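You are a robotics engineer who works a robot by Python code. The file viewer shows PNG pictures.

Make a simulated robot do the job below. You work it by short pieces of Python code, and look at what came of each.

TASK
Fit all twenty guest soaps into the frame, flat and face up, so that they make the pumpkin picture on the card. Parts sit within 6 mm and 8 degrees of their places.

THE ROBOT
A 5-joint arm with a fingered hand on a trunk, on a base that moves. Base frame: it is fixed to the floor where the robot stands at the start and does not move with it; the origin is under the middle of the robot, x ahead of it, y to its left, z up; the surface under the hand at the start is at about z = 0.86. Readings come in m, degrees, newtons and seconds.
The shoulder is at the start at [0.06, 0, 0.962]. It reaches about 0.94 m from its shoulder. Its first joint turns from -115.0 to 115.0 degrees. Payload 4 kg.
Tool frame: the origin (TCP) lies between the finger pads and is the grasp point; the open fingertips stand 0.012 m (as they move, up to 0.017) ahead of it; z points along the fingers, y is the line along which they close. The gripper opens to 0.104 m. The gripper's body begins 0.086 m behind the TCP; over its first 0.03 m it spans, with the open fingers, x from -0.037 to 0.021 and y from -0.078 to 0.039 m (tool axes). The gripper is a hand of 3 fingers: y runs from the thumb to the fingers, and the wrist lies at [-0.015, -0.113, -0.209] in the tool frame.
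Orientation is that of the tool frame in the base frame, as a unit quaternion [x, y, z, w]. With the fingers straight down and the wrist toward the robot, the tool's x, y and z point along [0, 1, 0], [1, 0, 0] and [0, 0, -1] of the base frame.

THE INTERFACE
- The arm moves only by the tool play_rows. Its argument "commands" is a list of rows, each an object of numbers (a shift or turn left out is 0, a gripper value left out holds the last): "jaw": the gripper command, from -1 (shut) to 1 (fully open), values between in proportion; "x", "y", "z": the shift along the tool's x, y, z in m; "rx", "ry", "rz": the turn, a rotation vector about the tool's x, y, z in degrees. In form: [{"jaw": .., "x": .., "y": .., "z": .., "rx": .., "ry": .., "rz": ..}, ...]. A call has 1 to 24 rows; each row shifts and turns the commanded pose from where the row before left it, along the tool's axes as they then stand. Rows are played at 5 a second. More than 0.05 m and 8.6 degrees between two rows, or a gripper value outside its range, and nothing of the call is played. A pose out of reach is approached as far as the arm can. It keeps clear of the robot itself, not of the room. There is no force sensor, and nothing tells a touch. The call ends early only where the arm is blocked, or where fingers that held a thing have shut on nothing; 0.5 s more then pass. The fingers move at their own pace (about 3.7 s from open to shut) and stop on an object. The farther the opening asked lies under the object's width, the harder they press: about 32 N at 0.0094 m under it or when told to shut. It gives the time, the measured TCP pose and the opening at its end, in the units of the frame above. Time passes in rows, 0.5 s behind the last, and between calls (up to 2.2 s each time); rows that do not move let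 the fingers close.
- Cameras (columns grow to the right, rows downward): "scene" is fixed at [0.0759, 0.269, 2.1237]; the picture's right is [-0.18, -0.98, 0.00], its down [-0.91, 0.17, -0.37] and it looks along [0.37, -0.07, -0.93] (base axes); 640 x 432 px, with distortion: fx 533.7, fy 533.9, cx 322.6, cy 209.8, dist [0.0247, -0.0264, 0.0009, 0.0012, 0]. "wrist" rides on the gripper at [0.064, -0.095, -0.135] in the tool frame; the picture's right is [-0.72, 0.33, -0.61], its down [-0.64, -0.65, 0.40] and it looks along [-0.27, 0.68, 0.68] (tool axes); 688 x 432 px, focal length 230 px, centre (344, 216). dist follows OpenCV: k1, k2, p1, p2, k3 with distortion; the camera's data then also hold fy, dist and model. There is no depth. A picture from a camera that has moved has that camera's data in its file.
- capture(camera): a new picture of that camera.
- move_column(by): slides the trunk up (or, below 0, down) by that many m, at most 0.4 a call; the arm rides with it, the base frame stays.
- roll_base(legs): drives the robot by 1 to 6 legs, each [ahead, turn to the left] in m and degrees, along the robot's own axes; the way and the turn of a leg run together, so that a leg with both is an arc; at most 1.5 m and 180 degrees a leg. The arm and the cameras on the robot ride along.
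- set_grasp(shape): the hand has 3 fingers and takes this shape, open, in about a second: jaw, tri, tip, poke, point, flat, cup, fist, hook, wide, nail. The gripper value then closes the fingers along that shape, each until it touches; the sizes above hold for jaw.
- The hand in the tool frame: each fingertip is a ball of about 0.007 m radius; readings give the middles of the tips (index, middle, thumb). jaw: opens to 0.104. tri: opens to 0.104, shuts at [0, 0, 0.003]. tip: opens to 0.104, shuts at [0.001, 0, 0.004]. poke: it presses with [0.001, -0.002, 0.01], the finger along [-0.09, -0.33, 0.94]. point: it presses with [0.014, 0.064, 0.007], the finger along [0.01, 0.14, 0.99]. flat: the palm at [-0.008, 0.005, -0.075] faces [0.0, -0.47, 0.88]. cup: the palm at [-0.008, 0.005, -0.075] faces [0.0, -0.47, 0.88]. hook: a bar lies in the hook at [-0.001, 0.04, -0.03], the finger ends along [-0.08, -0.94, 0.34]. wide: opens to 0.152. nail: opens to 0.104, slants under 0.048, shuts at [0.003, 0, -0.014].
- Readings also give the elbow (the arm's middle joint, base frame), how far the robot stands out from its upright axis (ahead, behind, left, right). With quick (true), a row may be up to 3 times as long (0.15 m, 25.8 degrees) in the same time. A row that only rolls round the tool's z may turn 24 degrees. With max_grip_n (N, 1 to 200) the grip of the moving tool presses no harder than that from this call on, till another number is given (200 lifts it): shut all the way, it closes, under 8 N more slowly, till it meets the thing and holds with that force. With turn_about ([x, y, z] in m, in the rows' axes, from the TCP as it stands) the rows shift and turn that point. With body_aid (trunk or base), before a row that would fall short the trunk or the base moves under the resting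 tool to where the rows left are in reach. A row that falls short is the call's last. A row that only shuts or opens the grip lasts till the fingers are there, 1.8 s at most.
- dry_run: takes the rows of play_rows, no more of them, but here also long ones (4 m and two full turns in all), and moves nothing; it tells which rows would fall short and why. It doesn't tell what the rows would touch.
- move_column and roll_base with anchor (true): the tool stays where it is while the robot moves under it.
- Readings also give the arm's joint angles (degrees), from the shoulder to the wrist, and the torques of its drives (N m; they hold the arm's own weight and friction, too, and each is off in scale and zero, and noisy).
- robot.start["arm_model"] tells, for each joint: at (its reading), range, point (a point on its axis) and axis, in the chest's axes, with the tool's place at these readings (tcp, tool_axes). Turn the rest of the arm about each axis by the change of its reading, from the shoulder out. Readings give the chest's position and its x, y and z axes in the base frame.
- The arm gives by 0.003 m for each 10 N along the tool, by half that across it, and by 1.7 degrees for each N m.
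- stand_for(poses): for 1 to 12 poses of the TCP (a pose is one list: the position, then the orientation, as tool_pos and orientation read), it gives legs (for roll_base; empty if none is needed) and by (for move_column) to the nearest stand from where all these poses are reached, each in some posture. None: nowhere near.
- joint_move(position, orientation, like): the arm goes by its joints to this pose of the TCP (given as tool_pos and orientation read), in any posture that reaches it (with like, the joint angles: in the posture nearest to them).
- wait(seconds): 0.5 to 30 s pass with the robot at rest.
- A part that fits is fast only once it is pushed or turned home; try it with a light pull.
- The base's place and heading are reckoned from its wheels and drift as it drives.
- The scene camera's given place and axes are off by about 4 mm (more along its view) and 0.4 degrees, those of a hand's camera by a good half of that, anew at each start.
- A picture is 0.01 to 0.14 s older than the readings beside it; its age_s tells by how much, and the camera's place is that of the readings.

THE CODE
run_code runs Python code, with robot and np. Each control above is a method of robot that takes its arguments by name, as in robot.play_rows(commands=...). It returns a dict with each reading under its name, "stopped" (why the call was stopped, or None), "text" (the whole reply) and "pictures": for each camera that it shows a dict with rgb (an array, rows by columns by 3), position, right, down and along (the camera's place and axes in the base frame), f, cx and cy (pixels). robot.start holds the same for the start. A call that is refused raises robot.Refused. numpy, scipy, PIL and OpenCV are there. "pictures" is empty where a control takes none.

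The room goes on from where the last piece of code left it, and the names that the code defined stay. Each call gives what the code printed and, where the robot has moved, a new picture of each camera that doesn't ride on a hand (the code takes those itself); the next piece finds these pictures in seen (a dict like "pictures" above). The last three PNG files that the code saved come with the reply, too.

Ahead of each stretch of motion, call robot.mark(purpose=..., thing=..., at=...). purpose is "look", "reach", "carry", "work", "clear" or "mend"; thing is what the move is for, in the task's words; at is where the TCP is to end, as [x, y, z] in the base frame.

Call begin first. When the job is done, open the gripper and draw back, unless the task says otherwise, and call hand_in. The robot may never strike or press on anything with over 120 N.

Request:
begin()

```text
The code runs in /workdir/runs/start0.
t: 0.0
tool_pos: [0.4616, 0.3064, 1.0182]
orientation: [0.463, 0.886, 0.002, -0.005]
gripper_width: 0.1037
shape: jaw
fingertips: [[0.0068, 0.0579, 0.0023], [-0.0111, 0.0587, 0.0039], [0.0005, -0.0596, 0.0014]]
joint angles: [-35.5, 0.6, 0.0, 107.0, 0.0, 35.3, 0.9]
joint torques: [0.01, -7.39, -0.39, -7.6, 0.05, -0.35, -0.06]
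elbow: [0.0925, 0.0253, 1.3003]
trunk travel left (down, up): [-0.475, 0.515]
robot x, y, heading: [-0.0012, 0.0003, 0.1]
stands out: [0.535, 0.286, 0.355, 0.326]
chest position: [0.0, -0.0004, 0.9618]
chest axes: [[1.0, 0.0, 0.0], [0.0, 1.0, -0.0001], [0.0, 0.0001, 1.0]]
at 0 s; pictures: scene
```

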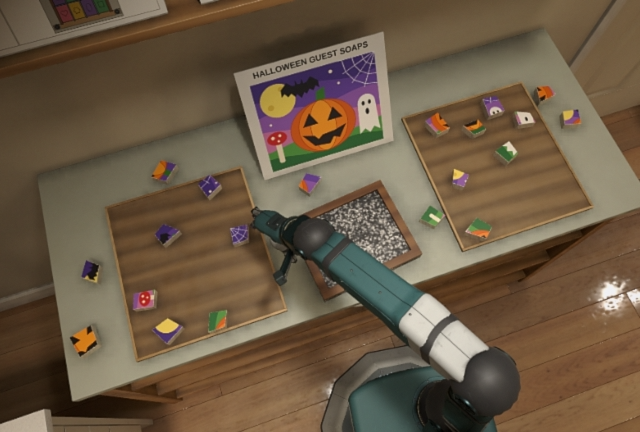

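```python
import numpy as np, cv2
from PIL import Image
print(robot.start.keys())
print(robot.start['arm_model'])
print(robot.start['text'])
s=robot.capture(camera='scene'); w=robot.capture(camera='wrist')
print(s['text']); print(w['text'])
S=s['pictures']['scene']; W=w['pictures']['wrist']
print({k:v for k,v in S.items() if k!='rgb'})
print({k:v for k,v in W.items() if k!='rgb'})
Image.fromarray(S['rgb']).resize((1920,1296),Image.LANCZOS).save('s.png')
Image.fromarray(W['rgb']).resize((1376,864),Image.LANCZOS).save('w.png')
```

```text
dict_keys(['stopped', 'text', 't', 'tool_pos', 'orientation', 'gripper_width', 'shape', 'fingertips', 'joint angles', 'joint torques', 'elbow', 'trunk travel left (down, up)', 'robot x, y, heading', 'stands out', 'chest position', 'chest axes', 'pictures', 'arm_model'])
{'at': [-35.51, 0.65, 0.0, 107.04, 0.0, 35.32, 0.93], 'range': [[-112.0, 112.0], [-18.0, 155.0], [0.0, 0.0], [2.0, 147.0], [0.0, 0.0], [-115.0, 115.0], [-172.0, 172.0]], 'point': [[0.06, -0.0001, -0.0999], [0.06, -0.0001, 0.0001], [0.0609, 0.0005, 0.1019], [0.0935, 0.0238, 0.339], [0.1908, 0.0932, 0.3401], [0.3778, 0.2266, 0.2669], [0.4121, 0.2511, 0.211]], 'axis': [[0.0, 0.0001, -1.0], [-0.5809, 0.814, 0.0001], [0.0, 0.0, 0.0], [-0.5809, 0.814, 0.0001], [0.0, 0.0, 0.0], [-0.5809, 0.814, 0.0001], [0.4898, 0.3497, -0.7986]], 'slides': [False, False, False, False, False, False, False], 'tcp': [0.4612, 0.3054, 0.0578], 'tool_axes': [[-0.5703, 0.8214, 0.0098], [0.8214, 0.5703, -0.0001], [-0.0057, 0.008, -1.0]]}
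t: 0.0
tool_pos: [0.4616, 0.3064, 1.0182]
orientation: [0.463, 0.886, 0.002, -0.005]
gripper_width: 0.1037
shape: jaw
fingertips: [[0.0068, 0.0579, 0.0023], [-0.0111, 0.0587, 0.0039], [0.0005, -0.0596, 0.0014]]
joint angles: [-35.5, 0.6, 0.0, 107.0, 0.0, 35.3, 0.9]
joint torques: [0.01, -7.39, -0.39, -7.6, 0.05, -0.35, -0.06]
elbow: [0.0925, 0.0253, 1.3003]
trunk travel left (down, up): [-0.475, 0.515]
robot x, y, heading: [-0.0012, 0.0003, 0.1]
stands out: [0.535, 0.286, 0.355, 0.326]
chest position: [0.0, -0.0004, 0.9618]
chest axes: [[1.0, 0.0, 0.0], [0.0, 1.0, -0.0001], [0.0, 0.0001, 1.0]]
taken
taken
{'position': array([0.0759, 0.269 , 2.1237]), 'right': array([-0.1832, -0.9831,  0.    ]), 'down': array([-0.9126,  0.1701, -0.3717]), 'along': array([ 0.3654, -0.0681, -0.9283]), 'f': 533.7, 'cx': 322.6, 'cy': 209.8, 'fy': 533.9, 'dist': array([ 0.0247, -0.0264,  0.0009,  0.0012,  0.    ]), 'model': 'radial', 'age_s': 0.029}
{'position': array([0.3472, 0.3029, 1.1548]), 'right': array([ 0.6811, -0.4081,  0.6079]), 'down': array([-0.1733, -0.8965, -0.4077]), 'along': array([ 0.7114,  0.1724, -0.6814]), 'f': 230.4, 'cx': 344.0, 'cy': 216.0, 'age_s': 0.029}
at 0 s; pictures: s.png, w.png
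```

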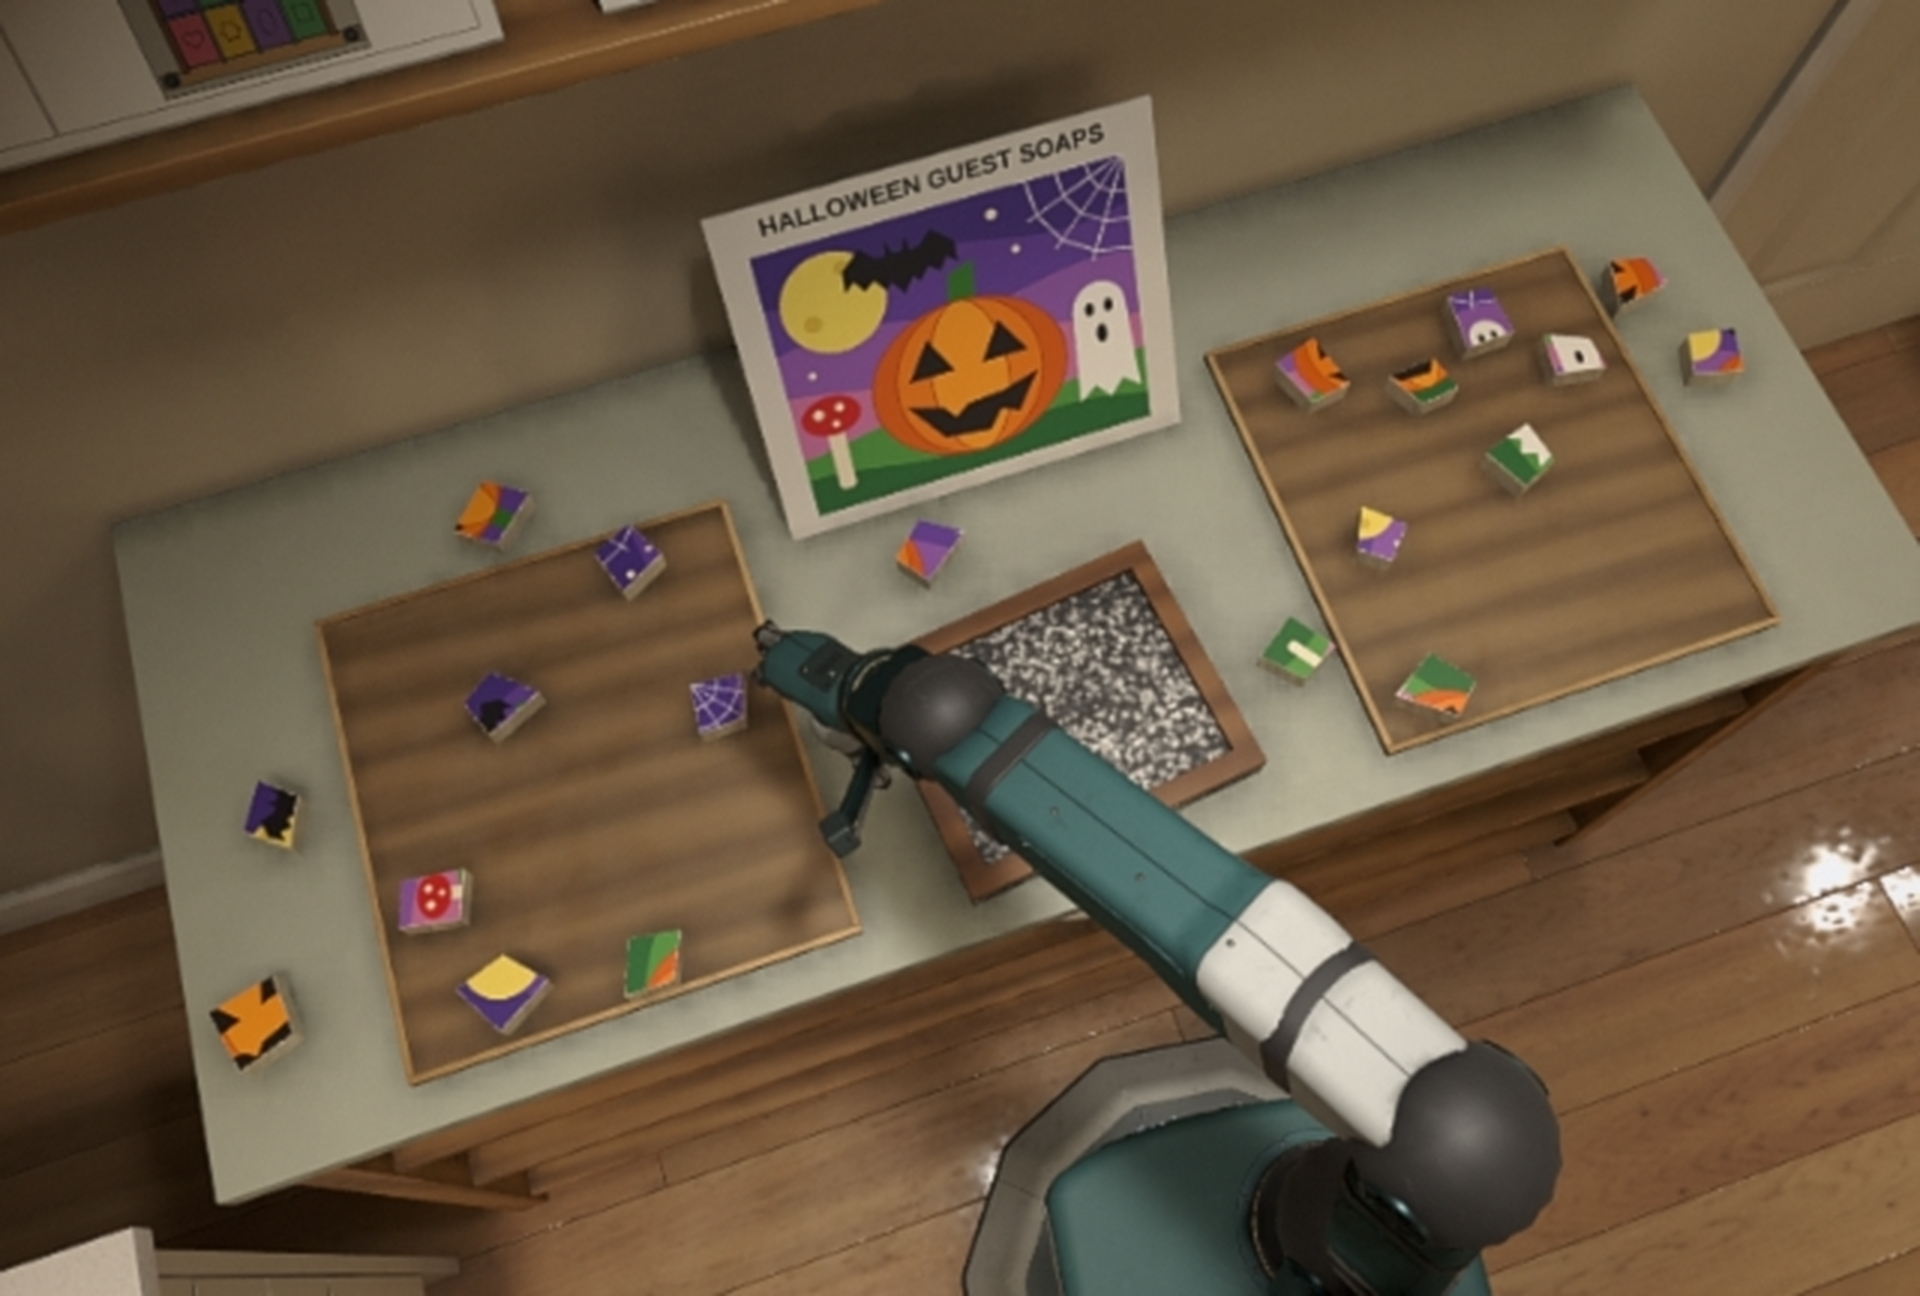

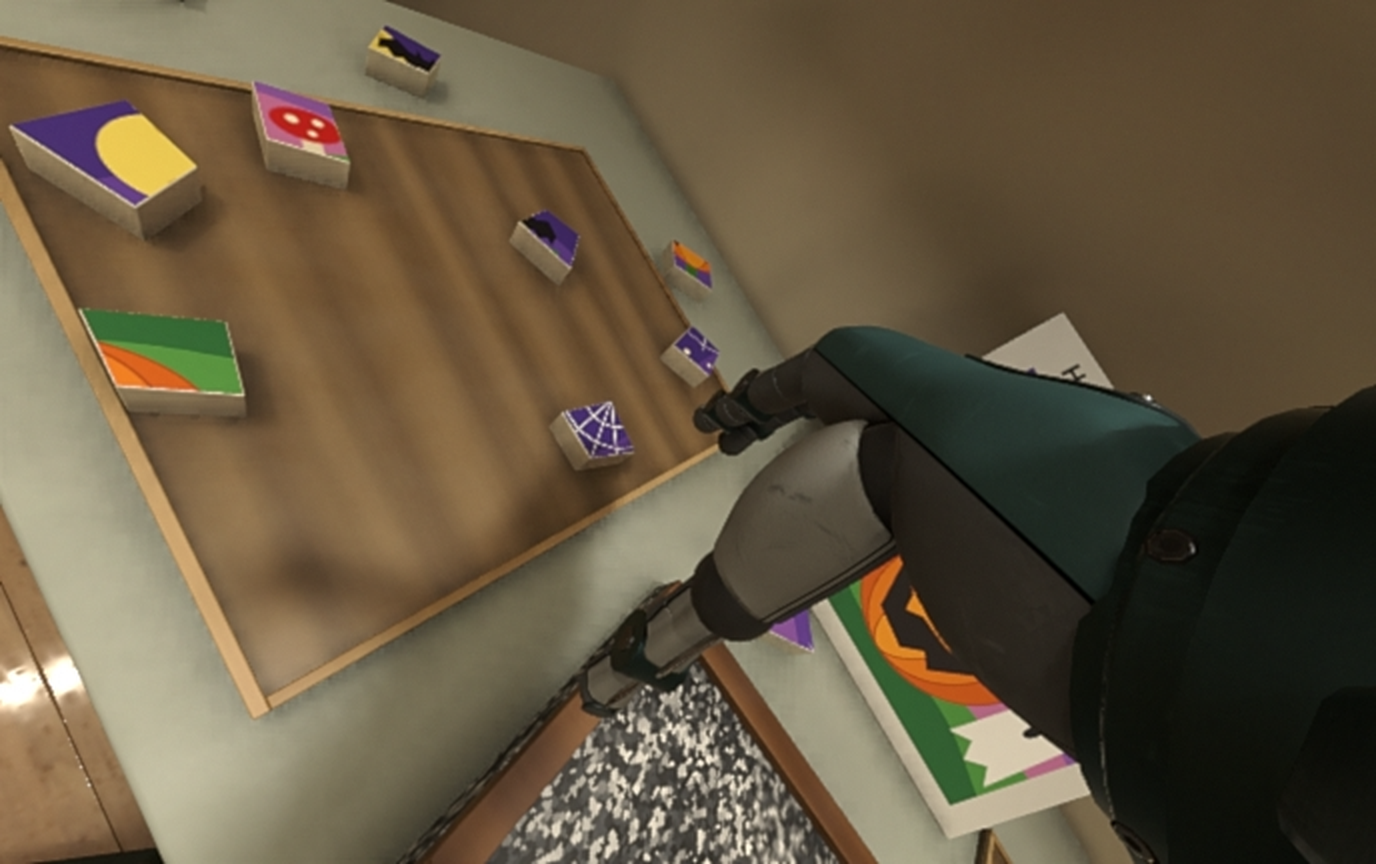

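```python
from scipy.spatial.transform import Rotation as Rot
from scipy.optimize import least_squares, minimize
import pickle, copy
def camR(c): 
    M=np.array([c['right'],c['down'],c['along']],float)
    u,_,vt=np.linalg.svd(M); return u@vt
def proj(c,P):
    P=np.asarray(P,float); q=(P-c['position'])@camR(c).T
    x=q[...,0]/q[...,2]; y=q[...,1]/q[...,2]
    if 'dist' in c:
        k1,k2,p1,p2,k3=c['dist']; r2=x*x+y*y; k=1+k1*r2+k2*r2*r2+k3*r2**3
        x,y=x*k+2*p1*x*y+p2*(r2+2*x*x), y*k+p1*(r2+2*y*y)+2*p2*x*y
    return np.stack([c['f']*x+c['cx'],c.get('fy',c['f'])*y+c['cy']],-1)
def ray(c,uv):
    uv=np.asarray(uv,float); xd=(uv[...,0]-c['cx'])/c['f']; yd=(uv[...,1]-c['cy'])/c.get('fy',c['f'])
    x,y=xd.copy(),yd.copy()
    if 'dist' in c:
        k1,k2,p1,p2,k3=c['dist']
        for _ in range(8):
            r2=x*x+y*y; k=1+k1*r2+k2*r2*r2+k3*r2**3
            x,y=(xd-2*p1*x*y-p2*(r2+2*x*x))/k,(yd-p1*(r2+2*y*y)-2*p2*x*y)/k
    return np.stack([x,y,np.ones_like(x)],-1)@camR(c)
def back(c,uv,z):
    d=ray(c,uv); t=(z-c['position'][2])/d[...,2]
    return c['position']+d*t[...,None]
def ortho(c,z,x0,x1,y0,y1,res=0.001,img=None):
    xs=np.arange(x1,x0,-res); ys=np.arange(y1,y0,-res)
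    X,Y=np.meshgrid(xs,ys,indexing='ij'); P=np.stack([X,Y,np.full_like(X,z)],-1)
    uv=proj(c,P).astype(np.float32)
    bad=((P-c['position'])@camR(c)[2])<=0.01
    uv[bad]=-100
    return cv2.remap(c['rgb'] if img is None else img,uv[...,0],uv[...,1],cv2.INTER_CUBIC)
def grid(im,x1,y1,res,step=0.1):
    im=im.copy(); h,w=im.shape[:2]
    for x in np.arange(np.floor(x1/step)*step,x1-h*res,-step):
        r=int(round((x1-x)/res)); cv2.line(im,(0,r),(w,r),(0,255,255),1); cv2.putText(im,'%.2f'%x,(2,r-2),0,0.45,(0,255,255),1)
    for y in np.arange(np.floor(y1/step)*step,y1-w*res,-step):
        r=int(round((y1-y)/res)); cv2.line(im,(r,0),(r,h),(0,255,255),1); cv2.putText(im,'%.2f'%y,(r+2,12),0,0.45,(0,255,255),1)
    return im
ims=[robot.capture(camera='scene')['pictures']['scene']['rgb'].astype(float) for _ in range(6)]
print(np.std(ims,0).mean())
S0=dict(S); S0['rgb']=np.clip(np.mean(ims,0)+.5,0,255).astype(np.uint8); W0=W
o=ortho(S0,0.86,-0.3,1.0,-0.9,1.1,0.00125)
Image.fromarray(grid(o,1.0,1.1,0.00125)).save('o.png')
Image.fromarray(S0['rgb'][25:185,225:405]).resize((1440,1280),Image.LANCZOS).save('card.png')
print(robot.wait.__doc__)
```

```text
0.6635939413405626
None
at 0 s; pictures: o.png, card.png
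```

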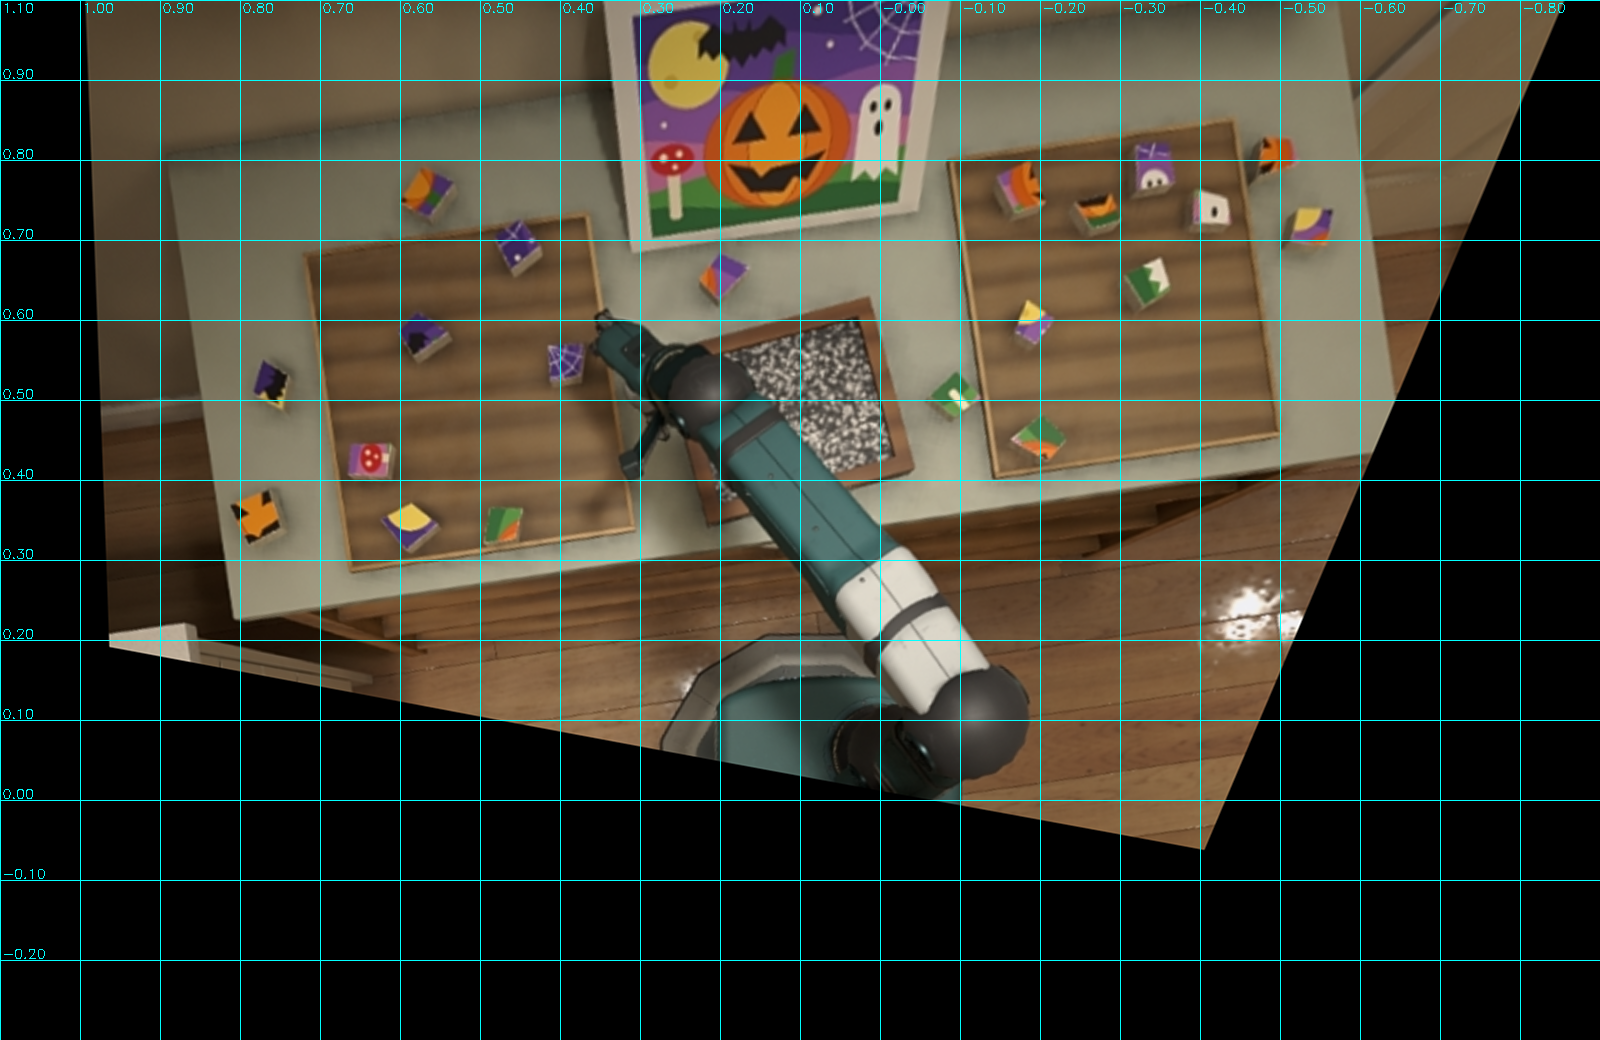

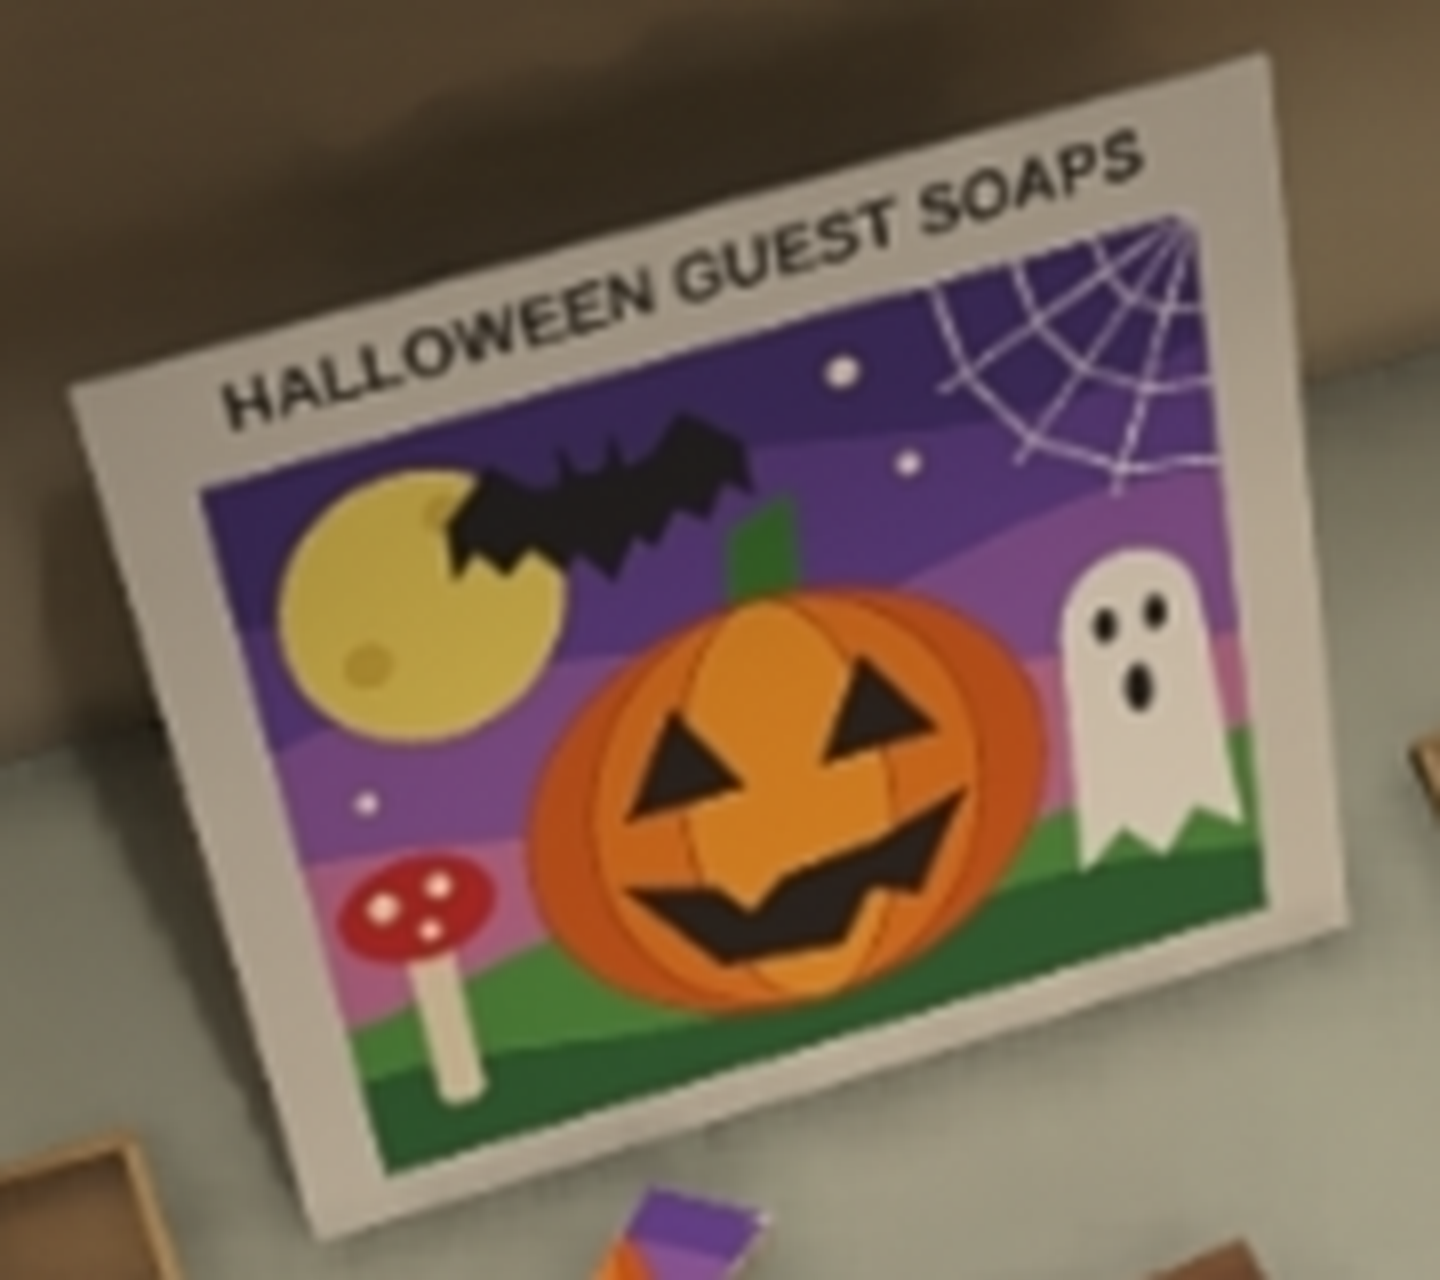

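```python
px={ # (row from top, col from left): pixel in 3x scene image
(0,0):(503,990),(0,1):(272,812),(0,2):(501,703),(0,3):(628,558),(0,4):(718,703),
(1,0):(1381,534),(1,1):(1714,351),(1,2):(492,513),(1,3):(930,549),(1,4):(1480,318),
(2,0):(432,900),(2,1):(1312,371),(2,2):(252,1022),(2,3):(1635,279),(2,4):(1573,355),
(3,0):(1297,648),(3,1):(1437,685),(3,2):(1423,381),(3,3):(653,962),(3,4):(1520,455)}
px={k:(np.array(v)+.5)/3-.5 for k,v in px.items()}
P0={k:back(S0,v,0.88) for k,v in px.items()}
rows=[]
for r in range(4):
    row=[]
    for c in range(5):
        p=P0[r,c]; row.append(ortho(S0,0.88,p[0]-.045,p[0]+.045,p[1]-.045,p[1]+.045,0.0003)[:300,:300])
        print((r,c),p.round(3))
    rows.append(np.hstack(row))
Image.fromarray(np.vstack(rows)).save('pieces.png')
cc=(np.array([[198,490],[1193,212],[1270,905],[387,1177]])+.5)/8-.5+[225,25]
Hc=cv2.getPerspectiveTransform(np.float32([[0,0],[1000,0],[1000,800],[0,800]]),np.float32(cc))
card=cv2.warpPerspective(S0['rgb'],Hc,(1000,800),flags=cv2.INTER_CUBIC|cv2.WARP_INVERSE_MAP)
Image.fromarray(card).save('card.png')
Image.fromarray(W0['rgb'][0:260,0:400]).resize((1600,1040),Image.LANCZOS).save('w.png')
```

```text
(0, 0) [0.339 0.583 0.88 ]
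(0, 1) [0.514 0.753 0.88 ]
(0, 2) [0.573 0.567 0.88 ]
(0, 3) [0.684 0.451 0.88 ]
(0, 4) [0.54  0.392 0.88 ]
(1, 0) [ 0.588 -0.185  0.88 ]
(1, 1) [ 0.708 -0.527  0.88 ]
(1, 2) [0.748 0.562 0.88 ]
(1, 3) [0.645 0.197 0.88 ]
(1, 4) [ 0.78  -0.332  0.88 ]
(2, 0) [0.419 0.632 0.88 ]
(2, 1) [ 0.755 -0.169  0.88 ]
(2, 2) [0.351 0.772 0.88 ]
(2, 3) [ 0.794 -0.483  0.88 ]
(2, 4) [ 0.728 -0.402  0.88 ]
(3, 0) [ 0.5   -0.088  0.88 ]
(3, 1) [ 0.447 -0.192  0.88 ]
(3, 2) [ 0.726 -0.263  0.88 ]
(3, 3) [0.339 0.468 0.88 ]
(3, 4) [ 0.64  -0.325  0.88 ]
at 0 s; pictures: pieces.png, card.png, w.png
```

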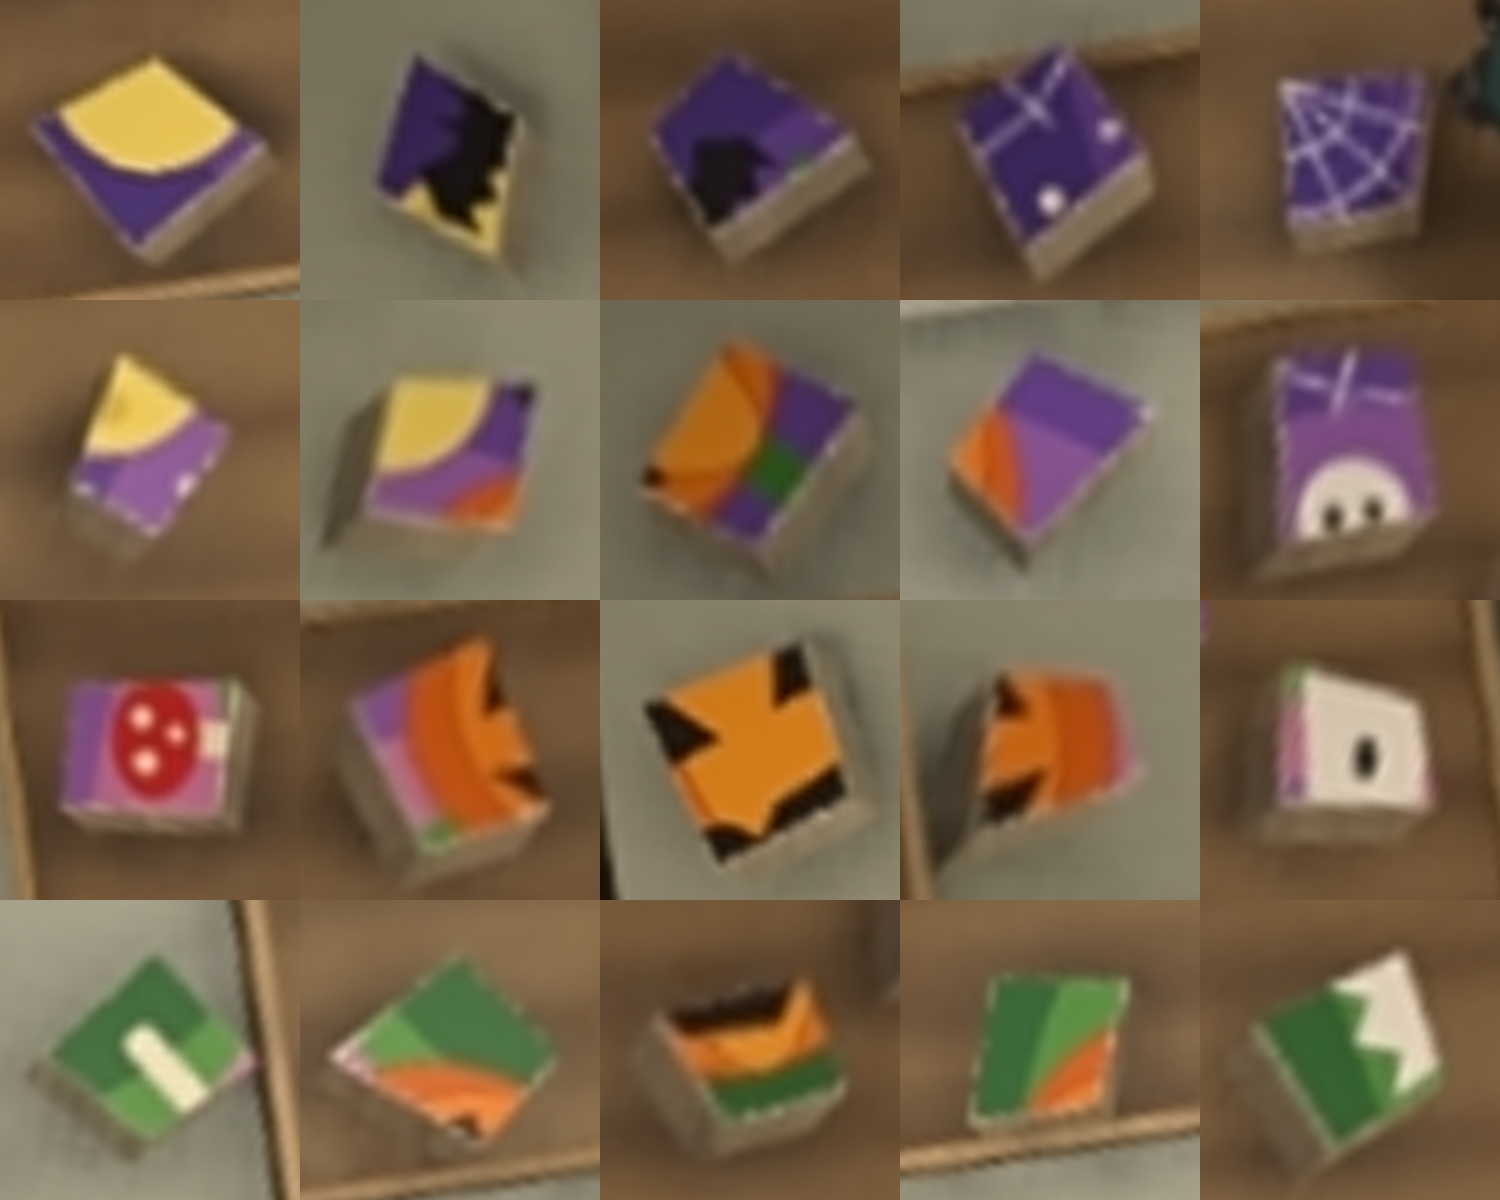

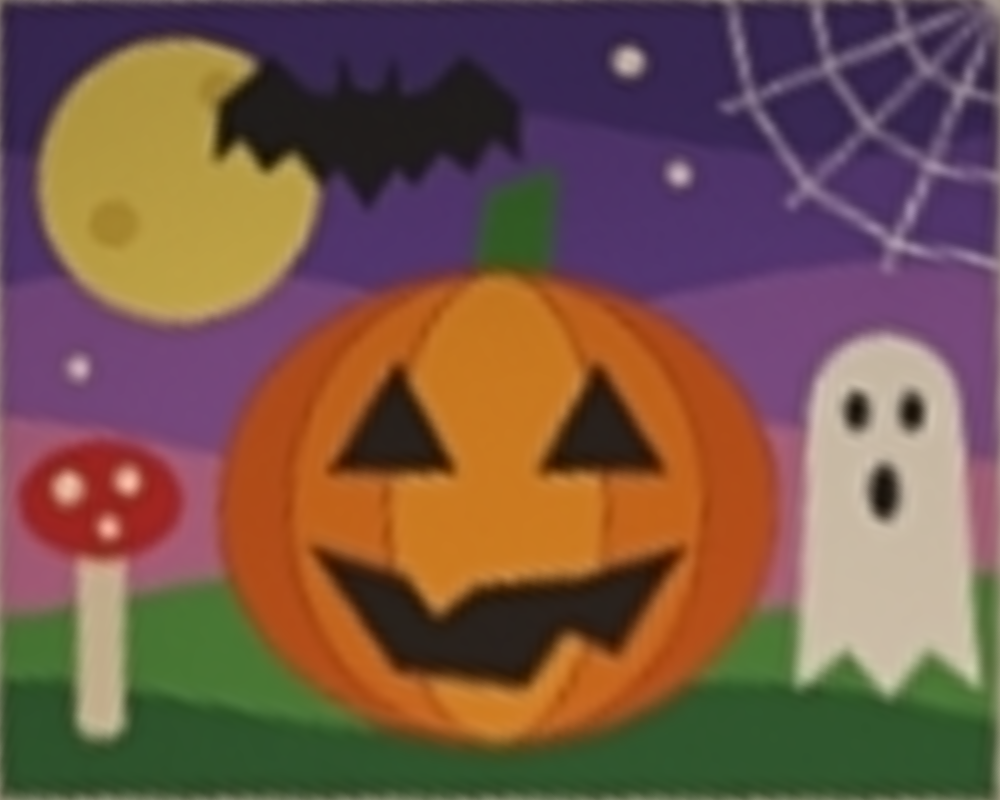

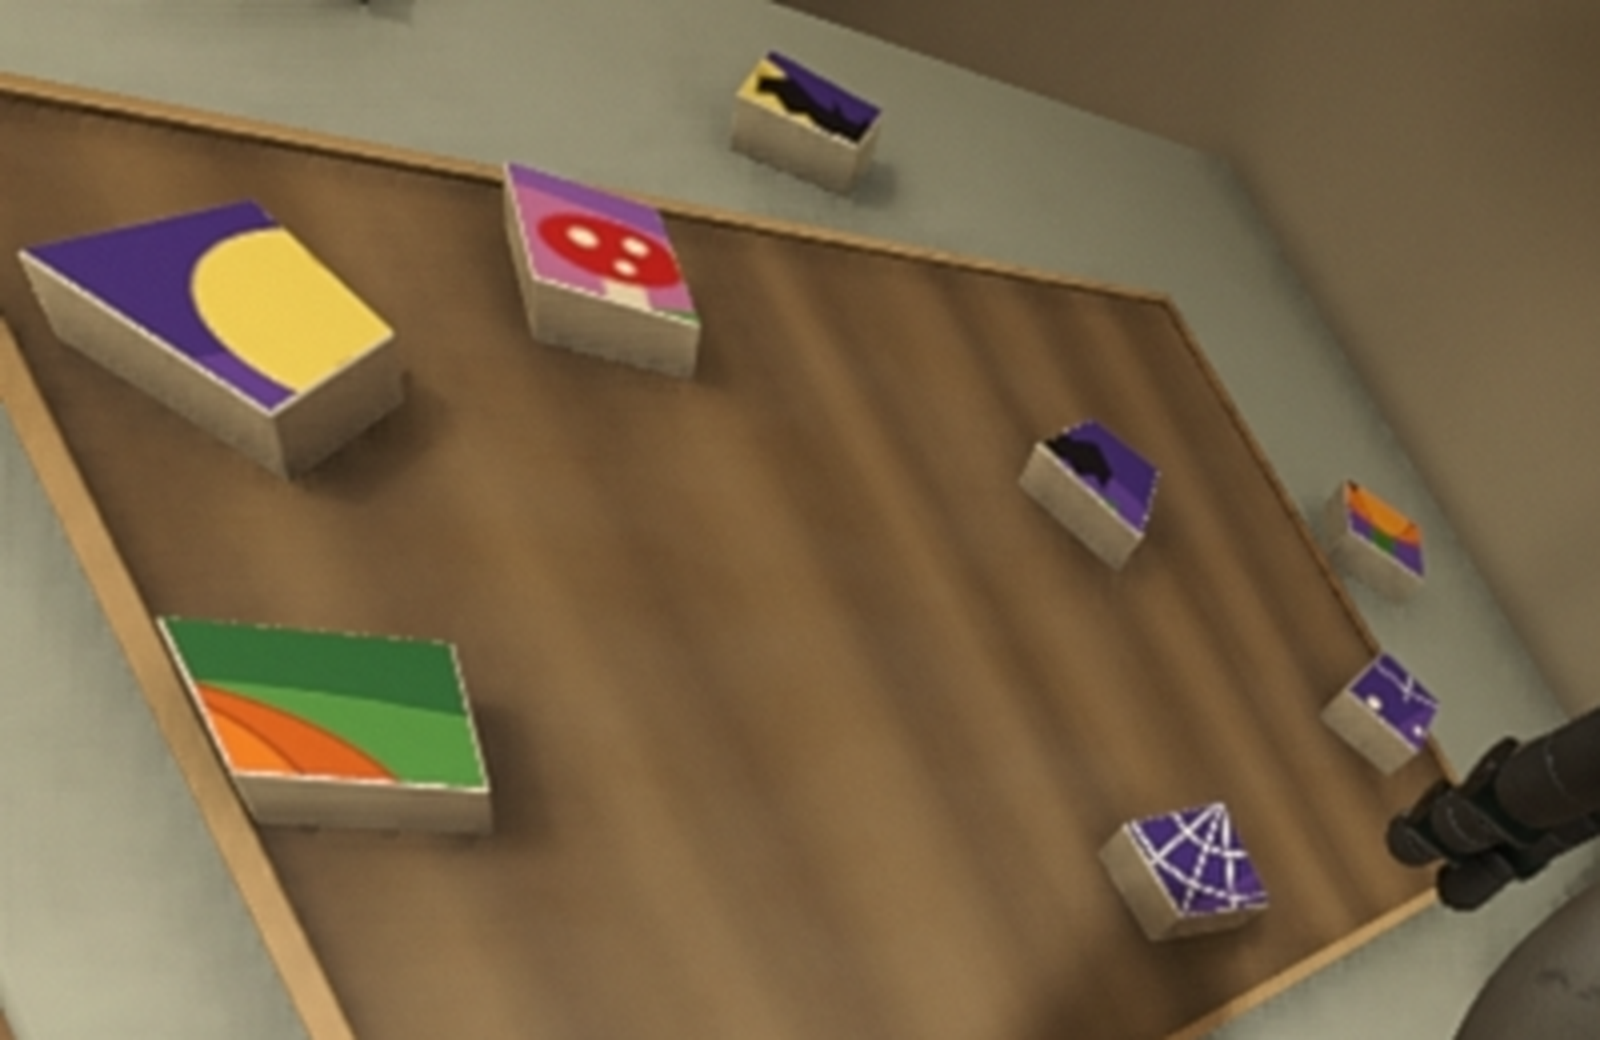

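```python
cor={(0,0):[(138,246),(30,125),(156,56),(265,145)],(0,1):[(376,190),(415,52),(520,115),(495,258)],
(0,2):[(648,135),(732,50),(855,135),(713,232)],(0,3):[(1027,252),(953,118),(1062,40),(1145,153)],
(0,4):[(1288,225),(1279,80),(1425,70),(1415,205)],(1,0):[(72,490),(122,352),(232,428),(155,538)],
(1,1):[(395,378),(540,382),(513,530),(363,512)],(1,2):[(860,405),(757,545),(640,485),(735,338)],
(1,3):[(1033,352),(1157,410),(1025,540),(948,462)],(1,4):[(1278,360),(1412,350),(1437,513),(1280,545)],
(2,0):[(60,808),(72,682),(240,678),(224,815)],(2,1):[(350,700),(485,636),(548,805),(428,853)],
(2,2):[(642,705),(805,640),(848,800),(722,866)],(2,3):[(1000,670),(1108,675),(1143,772),(972,828)],
(2,4):[(1435,808),(1280,803),(1288,662),(1420,703)],(3,0):[(255,1058),(150,1142),(48,1058),(155,953)],
(3,1):[(490,1143),(330,1055),(458,953),(557,1058)],(3,2):[(662,1017),(805,975),(848,1080),(730,1125)],
(3,3):[(1130,980),(1105,1103),(970,1122),(992,975)],(3,4):[(1405,948),(1443,1078),(1338,1148),(1255,1025)]}
Cuv={}
for (r,c),v in cor.items():
    v=np.array(v,float)-[300*c,300*r]; p=P0[r,c]
    Q=np.c_[p[0]+.045-v[:,1]*.0003,p[1]+.045-v[:,0]*.0003,np.full(4,.88)]
    Cuv[r,c]=proj(S0,Q)
Cuv[3,1],Cuv[3,3]=Cuv[3,3],Cuv[3,1]
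def tri(cs,uvs):
    A=np.zeros((3,3));b=np.zeros(3)
    for c,uv in zip(cs,uvs):
        d=ray(c,uv);d/=np.linalg.norm(d);M=np.eye(3)-np.outer(d,d);A+=M;b+=M@c['position']
    p=np.linalg.solve(A,b); return p,[ (proj(c,p)-uv).round(1) for c,uv in zip(cs,uvs)]
wc={(0,0):[(20,252),(254,200),(394,335),(272,414)],(2,0):[(505,162),(658,205),(699,322),(533,279)],
(3,1):[(487,790),(232,773),(160,618),(453,643)],(0,4):[(1126,824),(1224,802),(1269,905),(1180,916)],
(0,2):[(1094,420),(1161,472),(1142,535),(1039,443)],(0,1):[(770,52),(882,107),(861,145),(738,95)]}
for k,v in wc.items():
    for i in range(4):
        p,e=tri([S0,W0],[Cuv[k][i],(np.array(v[i])+.5)/4-.5]); print(k,i,p.round(4),e)
# thickness
for top,bot in [((272,414),(289,477)),((699,322),(695,377)),((533,279),(536,340)),((1142,535),(1119,570)),((861,145),(849,194))]:
    p=back(W0,(np.array(top)+.5)/4-.5,0.887)
    r=least_squares(lambda h: proj(W0,p-[0,0,h[0]])-((np.array(bot)+.5)/4-.5),[.02]); print('h',r.x,r.fun)
Image.fromarray(S0['rgb'][170:310,290:440]).resize((1500,1400),Image.LANCZOS).save('f.png')
Image.fromarray(W0['rgb'][280:432,180:460]).resize((1400,760),Image.LANCZOS).save('w.png')
```

```text
(0, 0) 0 [0.3102 0.5855 0.8852] [array([-0.1, -0.2]), array([-0.9,  0.2])]
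(0, 0) 1 [0.3474 0.6183 0.8841] [array([-0.2, -0.6]), array([-1.8,  0.1])]
(0, 0) 2 [0.3674 0.5804 0.8841] [array([-0.1, -0.3]), array([-0.8,  0.1])]
(0, 0) 3 [0.3413 0.548  0.8844] [array([-0.3, -0.5]), array([-1.8,  0.4])]
(2, 0) 0 [0.4025 0.6582 0.884 ] [array([-0.1, -0.7]), array([-1.6, -0.1])]
(2, 0) 1 [0.4395 0.6535 0.8873] [array([-0.1, -0.7]), array([-1.6, -0.2])]
(2, 0) 2 [0.4397 0.6031 0.8883] [array([-0. , -0.5]), array([-1. , -0.1])]
(2, 0) 3 [0.3998 0.6086 0.8864] [array([-0.1, -0.7]), array([-1.6,  0. ])]
(3, 1) 0 [0.3612 0.4442 0.8811] [array([-0.3, -0.4]), array([-1.2,  0.7])]
(3, 1) 1 [0.3235 0.4513 0.8842] [array([-0.3, -0.3]), array([-1.3,  0.9])]
(3, 1) 2 [0.3183 0.4921 0.8809] [array([-0.2, -0.3]), array([-1.1,  0.5])]
(3, 1) 3 [0.3624 0.4853 0.8816] [array([-0.2, -0.3]), array([-1.1,  0.4])]
(0, 4) 0 [0.5158 0.408  0.8899] [array([ 0.6, -0.8]), array([-1.6, -0.8])]
(0, 4) 1 [0.5579 0.41   0.8921] [array([ 0.7, -0.7]), array([-1.4, -1. ])]
(0, 4) 2 [0.5608 0.3671 0.89  ] [array([ 0.6, -0.4]), array([-0.8, -0.9])]
(0, 4) 3 [0.5188 0.3698 0.896 ] [array([ 0.6, -0.5]), array([-1. , -0.8])]
(0, 2) 0 [0.5769 0.5943 0.888 ] [array([ 0.4, -1.1]), array([-1.8, -0.7])]
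(0, 2) 1 [0.6004 0.5692 0.8896] [array([ 0.3, -0.7]), array([-1. , -0.5])]
(0, 2) 2 [0.5746 0.5323 0.8908] [array([ 0.3, -0.7]), array([-1.1, -0.5])]
(0, 2) 3 [0.5466 0.5756 0.8881] [array([ 0.2, -0.6]), array([-1. , -0.3])]
(0, 1) 0 [0.5051 0.7766 0.877 ] [array([ 0. , -0.7]), array([-1.2, -0.3])]
(0, 1) 1 [0.5448 0.7635 0.8804] [array([ 0.1, -0.5]), array([-0.8, -0.2])]
(0, 1) 2 [0.5263 0.7317 0.8809] [array([ 0.1, -0.8]), array([-1.3, -0.3])]
(0, 1) 3 [0.4846 0.7407 0.8775] [array([ 0. , -0.8]), array([-1.5, -0.3])]
h [0.02168014] [ 0.18364225 -0.05186629]
h [0.02321023] [-0.79121357 -0.10385589]
h [0.02275524] [-0.45136369  0.0088338 ]
h [0.02343117] [-0.04913071 -0.03268385]
h [0.02241553] [0.05259003 0.01264037]
at 0 s; pictures: f.png, w.png
```

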